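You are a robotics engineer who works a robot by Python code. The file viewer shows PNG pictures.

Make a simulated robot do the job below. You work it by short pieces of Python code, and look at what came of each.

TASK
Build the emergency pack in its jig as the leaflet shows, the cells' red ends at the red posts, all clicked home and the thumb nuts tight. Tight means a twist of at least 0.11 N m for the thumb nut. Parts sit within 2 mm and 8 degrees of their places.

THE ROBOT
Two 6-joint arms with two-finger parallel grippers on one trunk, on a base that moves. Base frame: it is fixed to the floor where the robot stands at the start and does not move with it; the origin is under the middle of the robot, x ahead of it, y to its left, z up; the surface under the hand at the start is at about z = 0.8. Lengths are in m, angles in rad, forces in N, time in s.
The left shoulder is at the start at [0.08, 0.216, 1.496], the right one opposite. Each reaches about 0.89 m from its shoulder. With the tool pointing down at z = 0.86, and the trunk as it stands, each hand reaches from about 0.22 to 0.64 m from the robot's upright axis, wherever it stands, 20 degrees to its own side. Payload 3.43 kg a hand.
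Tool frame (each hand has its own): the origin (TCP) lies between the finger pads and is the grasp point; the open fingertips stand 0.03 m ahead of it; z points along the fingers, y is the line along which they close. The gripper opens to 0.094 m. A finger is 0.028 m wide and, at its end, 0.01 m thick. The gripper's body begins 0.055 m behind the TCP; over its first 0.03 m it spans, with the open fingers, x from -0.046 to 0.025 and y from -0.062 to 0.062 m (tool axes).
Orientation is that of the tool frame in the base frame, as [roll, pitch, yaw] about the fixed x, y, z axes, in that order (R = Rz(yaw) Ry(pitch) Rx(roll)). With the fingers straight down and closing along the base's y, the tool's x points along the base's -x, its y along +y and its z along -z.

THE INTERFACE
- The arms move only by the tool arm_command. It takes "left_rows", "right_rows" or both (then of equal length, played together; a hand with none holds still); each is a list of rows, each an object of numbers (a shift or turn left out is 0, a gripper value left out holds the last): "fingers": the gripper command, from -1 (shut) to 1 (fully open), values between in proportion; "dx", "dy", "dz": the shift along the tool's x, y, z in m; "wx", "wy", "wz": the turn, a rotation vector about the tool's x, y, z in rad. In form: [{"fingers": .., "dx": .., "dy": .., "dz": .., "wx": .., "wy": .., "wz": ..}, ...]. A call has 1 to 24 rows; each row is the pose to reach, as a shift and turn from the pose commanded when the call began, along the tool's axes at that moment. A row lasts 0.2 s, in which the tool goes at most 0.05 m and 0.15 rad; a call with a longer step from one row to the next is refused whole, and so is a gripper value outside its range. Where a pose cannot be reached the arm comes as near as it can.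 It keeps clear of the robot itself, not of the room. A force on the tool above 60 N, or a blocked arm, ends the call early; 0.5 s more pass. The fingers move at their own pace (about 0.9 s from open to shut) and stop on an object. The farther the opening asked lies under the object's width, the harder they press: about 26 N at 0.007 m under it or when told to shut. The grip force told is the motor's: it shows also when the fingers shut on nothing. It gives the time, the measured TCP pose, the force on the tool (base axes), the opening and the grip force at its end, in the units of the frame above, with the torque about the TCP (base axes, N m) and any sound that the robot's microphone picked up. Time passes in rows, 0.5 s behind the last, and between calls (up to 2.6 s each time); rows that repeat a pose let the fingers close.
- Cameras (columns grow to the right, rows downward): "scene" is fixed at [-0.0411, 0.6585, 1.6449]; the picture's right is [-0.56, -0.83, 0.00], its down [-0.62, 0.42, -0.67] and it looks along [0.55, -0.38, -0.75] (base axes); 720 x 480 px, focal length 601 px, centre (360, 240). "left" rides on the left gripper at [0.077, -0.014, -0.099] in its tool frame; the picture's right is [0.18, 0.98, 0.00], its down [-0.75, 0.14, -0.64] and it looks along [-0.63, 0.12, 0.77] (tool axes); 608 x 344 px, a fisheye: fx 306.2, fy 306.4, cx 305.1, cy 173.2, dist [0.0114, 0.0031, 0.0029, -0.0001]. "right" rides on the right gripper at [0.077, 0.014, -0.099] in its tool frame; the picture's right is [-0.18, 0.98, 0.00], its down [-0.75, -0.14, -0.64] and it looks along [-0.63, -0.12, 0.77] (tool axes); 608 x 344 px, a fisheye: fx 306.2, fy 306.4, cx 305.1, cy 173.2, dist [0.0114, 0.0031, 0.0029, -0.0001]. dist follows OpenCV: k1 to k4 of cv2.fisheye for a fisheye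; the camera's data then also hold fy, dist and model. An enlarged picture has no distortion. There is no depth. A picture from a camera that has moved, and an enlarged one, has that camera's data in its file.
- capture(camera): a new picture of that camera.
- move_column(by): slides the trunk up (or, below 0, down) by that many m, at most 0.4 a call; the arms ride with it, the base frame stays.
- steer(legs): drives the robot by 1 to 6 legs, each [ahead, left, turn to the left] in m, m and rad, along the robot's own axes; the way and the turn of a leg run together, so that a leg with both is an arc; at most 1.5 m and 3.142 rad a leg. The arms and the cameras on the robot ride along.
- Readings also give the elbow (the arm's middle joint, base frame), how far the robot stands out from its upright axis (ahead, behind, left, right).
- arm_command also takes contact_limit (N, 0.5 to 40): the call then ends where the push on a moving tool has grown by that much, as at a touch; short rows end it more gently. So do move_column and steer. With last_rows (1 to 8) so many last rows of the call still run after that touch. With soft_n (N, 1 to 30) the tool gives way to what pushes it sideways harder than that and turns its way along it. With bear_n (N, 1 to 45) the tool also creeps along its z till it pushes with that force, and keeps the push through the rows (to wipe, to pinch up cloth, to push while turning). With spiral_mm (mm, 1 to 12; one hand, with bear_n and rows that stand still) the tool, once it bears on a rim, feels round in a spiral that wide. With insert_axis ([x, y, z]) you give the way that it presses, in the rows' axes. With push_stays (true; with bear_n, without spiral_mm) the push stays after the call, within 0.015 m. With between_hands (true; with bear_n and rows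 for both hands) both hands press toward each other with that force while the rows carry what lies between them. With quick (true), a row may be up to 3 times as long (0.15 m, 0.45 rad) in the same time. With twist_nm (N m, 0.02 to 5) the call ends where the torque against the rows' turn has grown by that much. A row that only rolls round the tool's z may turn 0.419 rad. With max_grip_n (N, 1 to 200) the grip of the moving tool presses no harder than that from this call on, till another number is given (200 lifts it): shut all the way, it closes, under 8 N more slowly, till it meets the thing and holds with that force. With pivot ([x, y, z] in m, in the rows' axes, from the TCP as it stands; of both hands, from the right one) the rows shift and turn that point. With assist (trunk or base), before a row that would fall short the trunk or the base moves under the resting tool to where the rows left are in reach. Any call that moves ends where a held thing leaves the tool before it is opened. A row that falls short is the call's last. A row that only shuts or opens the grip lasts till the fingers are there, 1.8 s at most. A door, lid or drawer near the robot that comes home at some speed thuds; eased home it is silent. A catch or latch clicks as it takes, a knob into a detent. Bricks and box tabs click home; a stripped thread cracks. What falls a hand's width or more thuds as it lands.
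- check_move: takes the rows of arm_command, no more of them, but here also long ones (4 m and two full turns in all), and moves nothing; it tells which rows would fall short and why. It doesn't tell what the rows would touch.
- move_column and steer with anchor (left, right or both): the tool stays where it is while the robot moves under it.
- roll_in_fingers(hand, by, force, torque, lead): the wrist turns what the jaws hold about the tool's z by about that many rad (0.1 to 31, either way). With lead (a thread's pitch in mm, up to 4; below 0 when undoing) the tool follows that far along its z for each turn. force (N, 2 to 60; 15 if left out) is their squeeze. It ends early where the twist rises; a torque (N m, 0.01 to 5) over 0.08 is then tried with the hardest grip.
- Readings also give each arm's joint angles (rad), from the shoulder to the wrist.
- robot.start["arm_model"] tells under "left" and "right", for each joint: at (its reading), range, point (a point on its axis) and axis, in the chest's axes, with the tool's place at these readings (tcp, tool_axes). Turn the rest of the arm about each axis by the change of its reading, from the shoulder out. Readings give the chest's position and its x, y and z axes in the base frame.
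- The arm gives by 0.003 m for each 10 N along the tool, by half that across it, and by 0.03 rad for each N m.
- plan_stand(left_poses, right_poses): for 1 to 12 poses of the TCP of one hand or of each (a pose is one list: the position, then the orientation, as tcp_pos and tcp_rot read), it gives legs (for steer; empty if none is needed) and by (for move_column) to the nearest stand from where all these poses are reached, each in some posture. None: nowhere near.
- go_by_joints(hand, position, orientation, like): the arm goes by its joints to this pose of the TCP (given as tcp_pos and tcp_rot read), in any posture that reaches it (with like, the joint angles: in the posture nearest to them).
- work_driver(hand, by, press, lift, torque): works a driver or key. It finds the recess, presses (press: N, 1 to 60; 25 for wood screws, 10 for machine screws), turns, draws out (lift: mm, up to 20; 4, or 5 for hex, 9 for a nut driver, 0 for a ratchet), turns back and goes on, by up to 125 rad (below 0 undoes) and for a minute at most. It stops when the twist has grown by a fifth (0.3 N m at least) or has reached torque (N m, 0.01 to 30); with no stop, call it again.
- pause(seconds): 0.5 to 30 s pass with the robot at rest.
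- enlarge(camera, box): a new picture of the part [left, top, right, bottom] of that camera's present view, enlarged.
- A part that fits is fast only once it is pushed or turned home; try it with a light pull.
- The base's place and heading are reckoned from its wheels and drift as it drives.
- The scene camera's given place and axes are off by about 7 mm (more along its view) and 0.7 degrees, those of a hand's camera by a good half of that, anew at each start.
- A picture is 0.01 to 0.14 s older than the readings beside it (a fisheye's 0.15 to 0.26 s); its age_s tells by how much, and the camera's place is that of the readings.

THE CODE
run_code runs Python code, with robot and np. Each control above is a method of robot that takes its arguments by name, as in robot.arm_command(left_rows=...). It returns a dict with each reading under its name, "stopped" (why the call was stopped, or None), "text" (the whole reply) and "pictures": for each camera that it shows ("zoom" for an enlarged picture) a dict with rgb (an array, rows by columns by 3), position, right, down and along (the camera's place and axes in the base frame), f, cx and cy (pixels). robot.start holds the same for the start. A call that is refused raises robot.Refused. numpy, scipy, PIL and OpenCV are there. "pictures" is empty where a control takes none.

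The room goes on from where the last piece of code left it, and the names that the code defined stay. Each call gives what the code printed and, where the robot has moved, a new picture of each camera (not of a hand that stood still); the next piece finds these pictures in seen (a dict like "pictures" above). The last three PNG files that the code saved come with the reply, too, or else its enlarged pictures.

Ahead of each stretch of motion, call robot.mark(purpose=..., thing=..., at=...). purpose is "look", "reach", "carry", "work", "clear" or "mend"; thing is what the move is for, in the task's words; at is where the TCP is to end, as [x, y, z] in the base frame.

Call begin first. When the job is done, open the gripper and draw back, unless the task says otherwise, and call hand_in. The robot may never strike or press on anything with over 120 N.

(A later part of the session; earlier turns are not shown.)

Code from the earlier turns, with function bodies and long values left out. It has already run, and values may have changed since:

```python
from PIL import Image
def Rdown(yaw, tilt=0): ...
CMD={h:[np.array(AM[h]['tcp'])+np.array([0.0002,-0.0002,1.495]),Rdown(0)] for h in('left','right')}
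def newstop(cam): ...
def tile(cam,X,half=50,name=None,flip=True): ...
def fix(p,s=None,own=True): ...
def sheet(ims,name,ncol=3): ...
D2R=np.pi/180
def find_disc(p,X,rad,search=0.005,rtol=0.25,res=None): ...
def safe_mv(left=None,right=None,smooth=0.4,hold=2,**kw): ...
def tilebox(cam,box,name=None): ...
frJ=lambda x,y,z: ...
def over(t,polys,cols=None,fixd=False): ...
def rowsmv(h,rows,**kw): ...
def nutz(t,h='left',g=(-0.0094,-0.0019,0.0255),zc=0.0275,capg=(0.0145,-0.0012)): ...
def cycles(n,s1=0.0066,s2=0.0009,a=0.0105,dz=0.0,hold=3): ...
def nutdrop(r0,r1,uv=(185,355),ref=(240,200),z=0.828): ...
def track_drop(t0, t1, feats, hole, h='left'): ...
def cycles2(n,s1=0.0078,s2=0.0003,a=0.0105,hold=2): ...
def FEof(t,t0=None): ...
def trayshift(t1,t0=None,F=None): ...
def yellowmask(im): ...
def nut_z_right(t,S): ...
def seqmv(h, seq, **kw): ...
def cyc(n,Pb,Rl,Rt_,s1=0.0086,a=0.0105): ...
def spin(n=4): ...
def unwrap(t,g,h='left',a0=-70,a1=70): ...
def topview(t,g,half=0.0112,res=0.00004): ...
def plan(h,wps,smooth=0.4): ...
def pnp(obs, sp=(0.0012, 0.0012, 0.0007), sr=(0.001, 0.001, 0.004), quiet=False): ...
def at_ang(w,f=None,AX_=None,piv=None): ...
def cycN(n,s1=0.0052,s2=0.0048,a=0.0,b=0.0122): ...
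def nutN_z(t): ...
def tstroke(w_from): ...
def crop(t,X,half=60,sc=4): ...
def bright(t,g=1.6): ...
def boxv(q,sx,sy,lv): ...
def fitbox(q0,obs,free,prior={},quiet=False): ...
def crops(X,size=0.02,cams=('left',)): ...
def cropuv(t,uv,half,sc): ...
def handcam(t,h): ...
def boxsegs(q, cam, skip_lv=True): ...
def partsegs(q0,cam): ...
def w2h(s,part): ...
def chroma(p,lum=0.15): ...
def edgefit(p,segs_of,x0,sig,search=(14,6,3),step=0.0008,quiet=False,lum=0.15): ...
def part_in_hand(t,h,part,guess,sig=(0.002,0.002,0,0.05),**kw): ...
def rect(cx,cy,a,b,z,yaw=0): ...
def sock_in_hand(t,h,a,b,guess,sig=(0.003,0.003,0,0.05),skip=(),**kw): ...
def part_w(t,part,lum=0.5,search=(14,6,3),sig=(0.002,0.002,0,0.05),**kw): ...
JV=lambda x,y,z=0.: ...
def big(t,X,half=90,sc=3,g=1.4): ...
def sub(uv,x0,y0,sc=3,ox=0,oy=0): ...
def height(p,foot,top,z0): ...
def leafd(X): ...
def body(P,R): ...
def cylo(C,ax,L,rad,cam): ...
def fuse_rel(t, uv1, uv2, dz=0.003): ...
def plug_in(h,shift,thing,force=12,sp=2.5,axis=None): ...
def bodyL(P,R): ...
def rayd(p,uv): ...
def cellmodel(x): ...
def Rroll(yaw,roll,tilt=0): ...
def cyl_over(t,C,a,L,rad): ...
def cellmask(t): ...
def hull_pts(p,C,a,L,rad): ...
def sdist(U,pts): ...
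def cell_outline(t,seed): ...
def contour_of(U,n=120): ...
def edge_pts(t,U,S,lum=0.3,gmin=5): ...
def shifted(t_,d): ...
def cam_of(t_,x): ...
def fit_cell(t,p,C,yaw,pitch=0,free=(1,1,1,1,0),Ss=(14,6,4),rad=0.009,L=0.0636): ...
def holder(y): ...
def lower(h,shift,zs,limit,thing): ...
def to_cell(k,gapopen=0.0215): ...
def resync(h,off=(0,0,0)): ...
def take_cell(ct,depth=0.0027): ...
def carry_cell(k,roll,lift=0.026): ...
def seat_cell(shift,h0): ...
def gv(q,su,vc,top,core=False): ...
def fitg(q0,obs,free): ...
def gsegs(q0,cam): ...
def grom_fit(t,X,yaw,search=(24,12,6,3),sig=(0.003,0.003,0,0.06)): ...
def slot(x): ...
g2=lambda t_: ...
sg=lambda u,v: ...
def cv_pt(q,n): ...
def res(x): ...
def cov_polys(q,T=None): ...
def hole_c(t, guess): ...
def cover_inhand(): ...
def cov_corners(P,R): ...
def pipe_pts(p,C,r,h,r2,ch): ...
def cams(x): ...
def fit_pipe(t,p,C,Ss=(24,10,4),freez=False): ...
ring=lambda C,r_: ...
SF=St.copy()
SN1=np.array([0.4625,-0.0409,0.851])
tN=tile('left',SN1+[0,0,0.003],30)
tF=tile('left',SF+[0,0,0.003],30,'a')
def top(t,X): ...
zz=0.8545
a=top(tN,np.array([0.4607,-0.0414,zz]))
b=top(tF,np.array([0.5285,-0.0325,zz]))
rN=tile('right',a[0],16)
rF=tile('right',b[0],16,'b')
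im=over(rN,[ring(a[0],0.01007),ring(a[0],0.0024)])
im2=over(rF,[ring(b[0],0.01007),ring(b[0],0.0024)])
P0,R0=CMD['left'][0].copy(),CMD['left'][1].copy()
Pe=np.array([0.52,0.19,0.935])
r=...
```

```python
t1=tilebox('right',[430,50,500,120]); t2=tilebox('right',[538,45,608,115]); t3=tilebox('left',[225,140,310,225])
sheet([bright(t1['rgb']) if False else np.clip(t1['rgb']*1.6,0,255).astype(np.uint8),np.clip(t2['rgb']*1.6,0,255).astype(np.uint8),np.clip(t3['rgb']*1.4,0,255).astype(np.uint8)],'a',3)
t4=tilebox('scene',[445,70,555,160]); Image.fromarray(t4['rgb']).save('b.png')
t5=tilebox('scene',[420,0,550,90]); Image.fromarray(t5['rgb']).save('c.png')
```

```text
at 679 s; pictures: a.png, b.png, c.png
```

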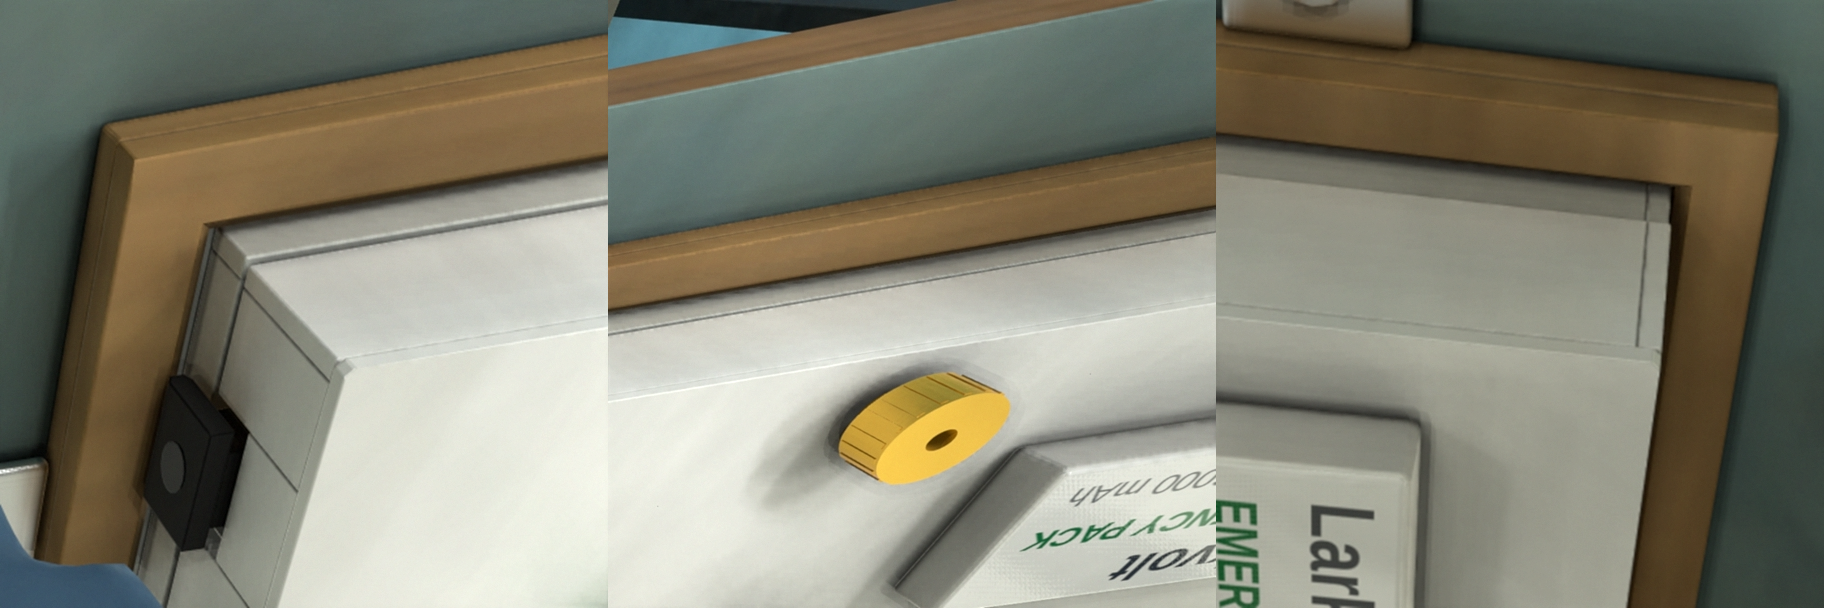

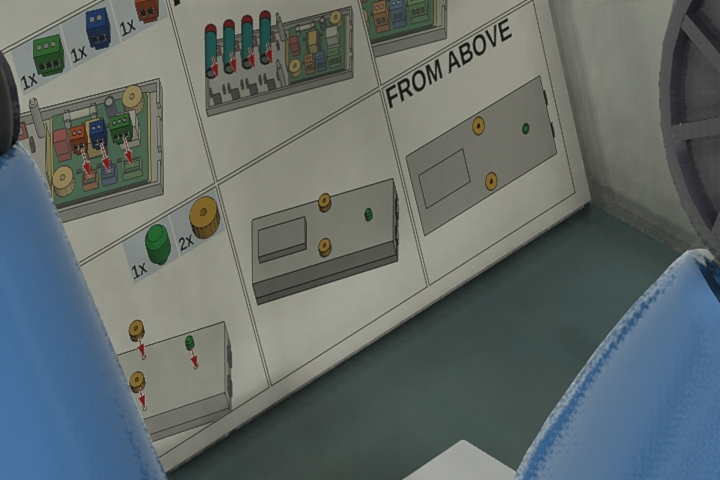

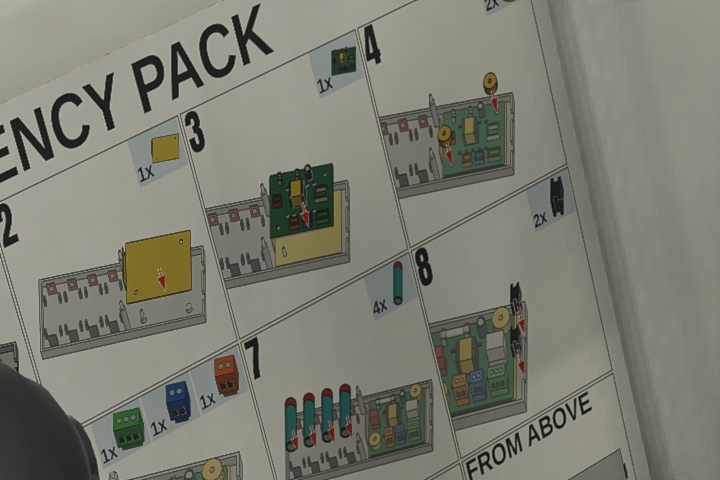

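Request:
hand_in()

```text
Handed in.
```

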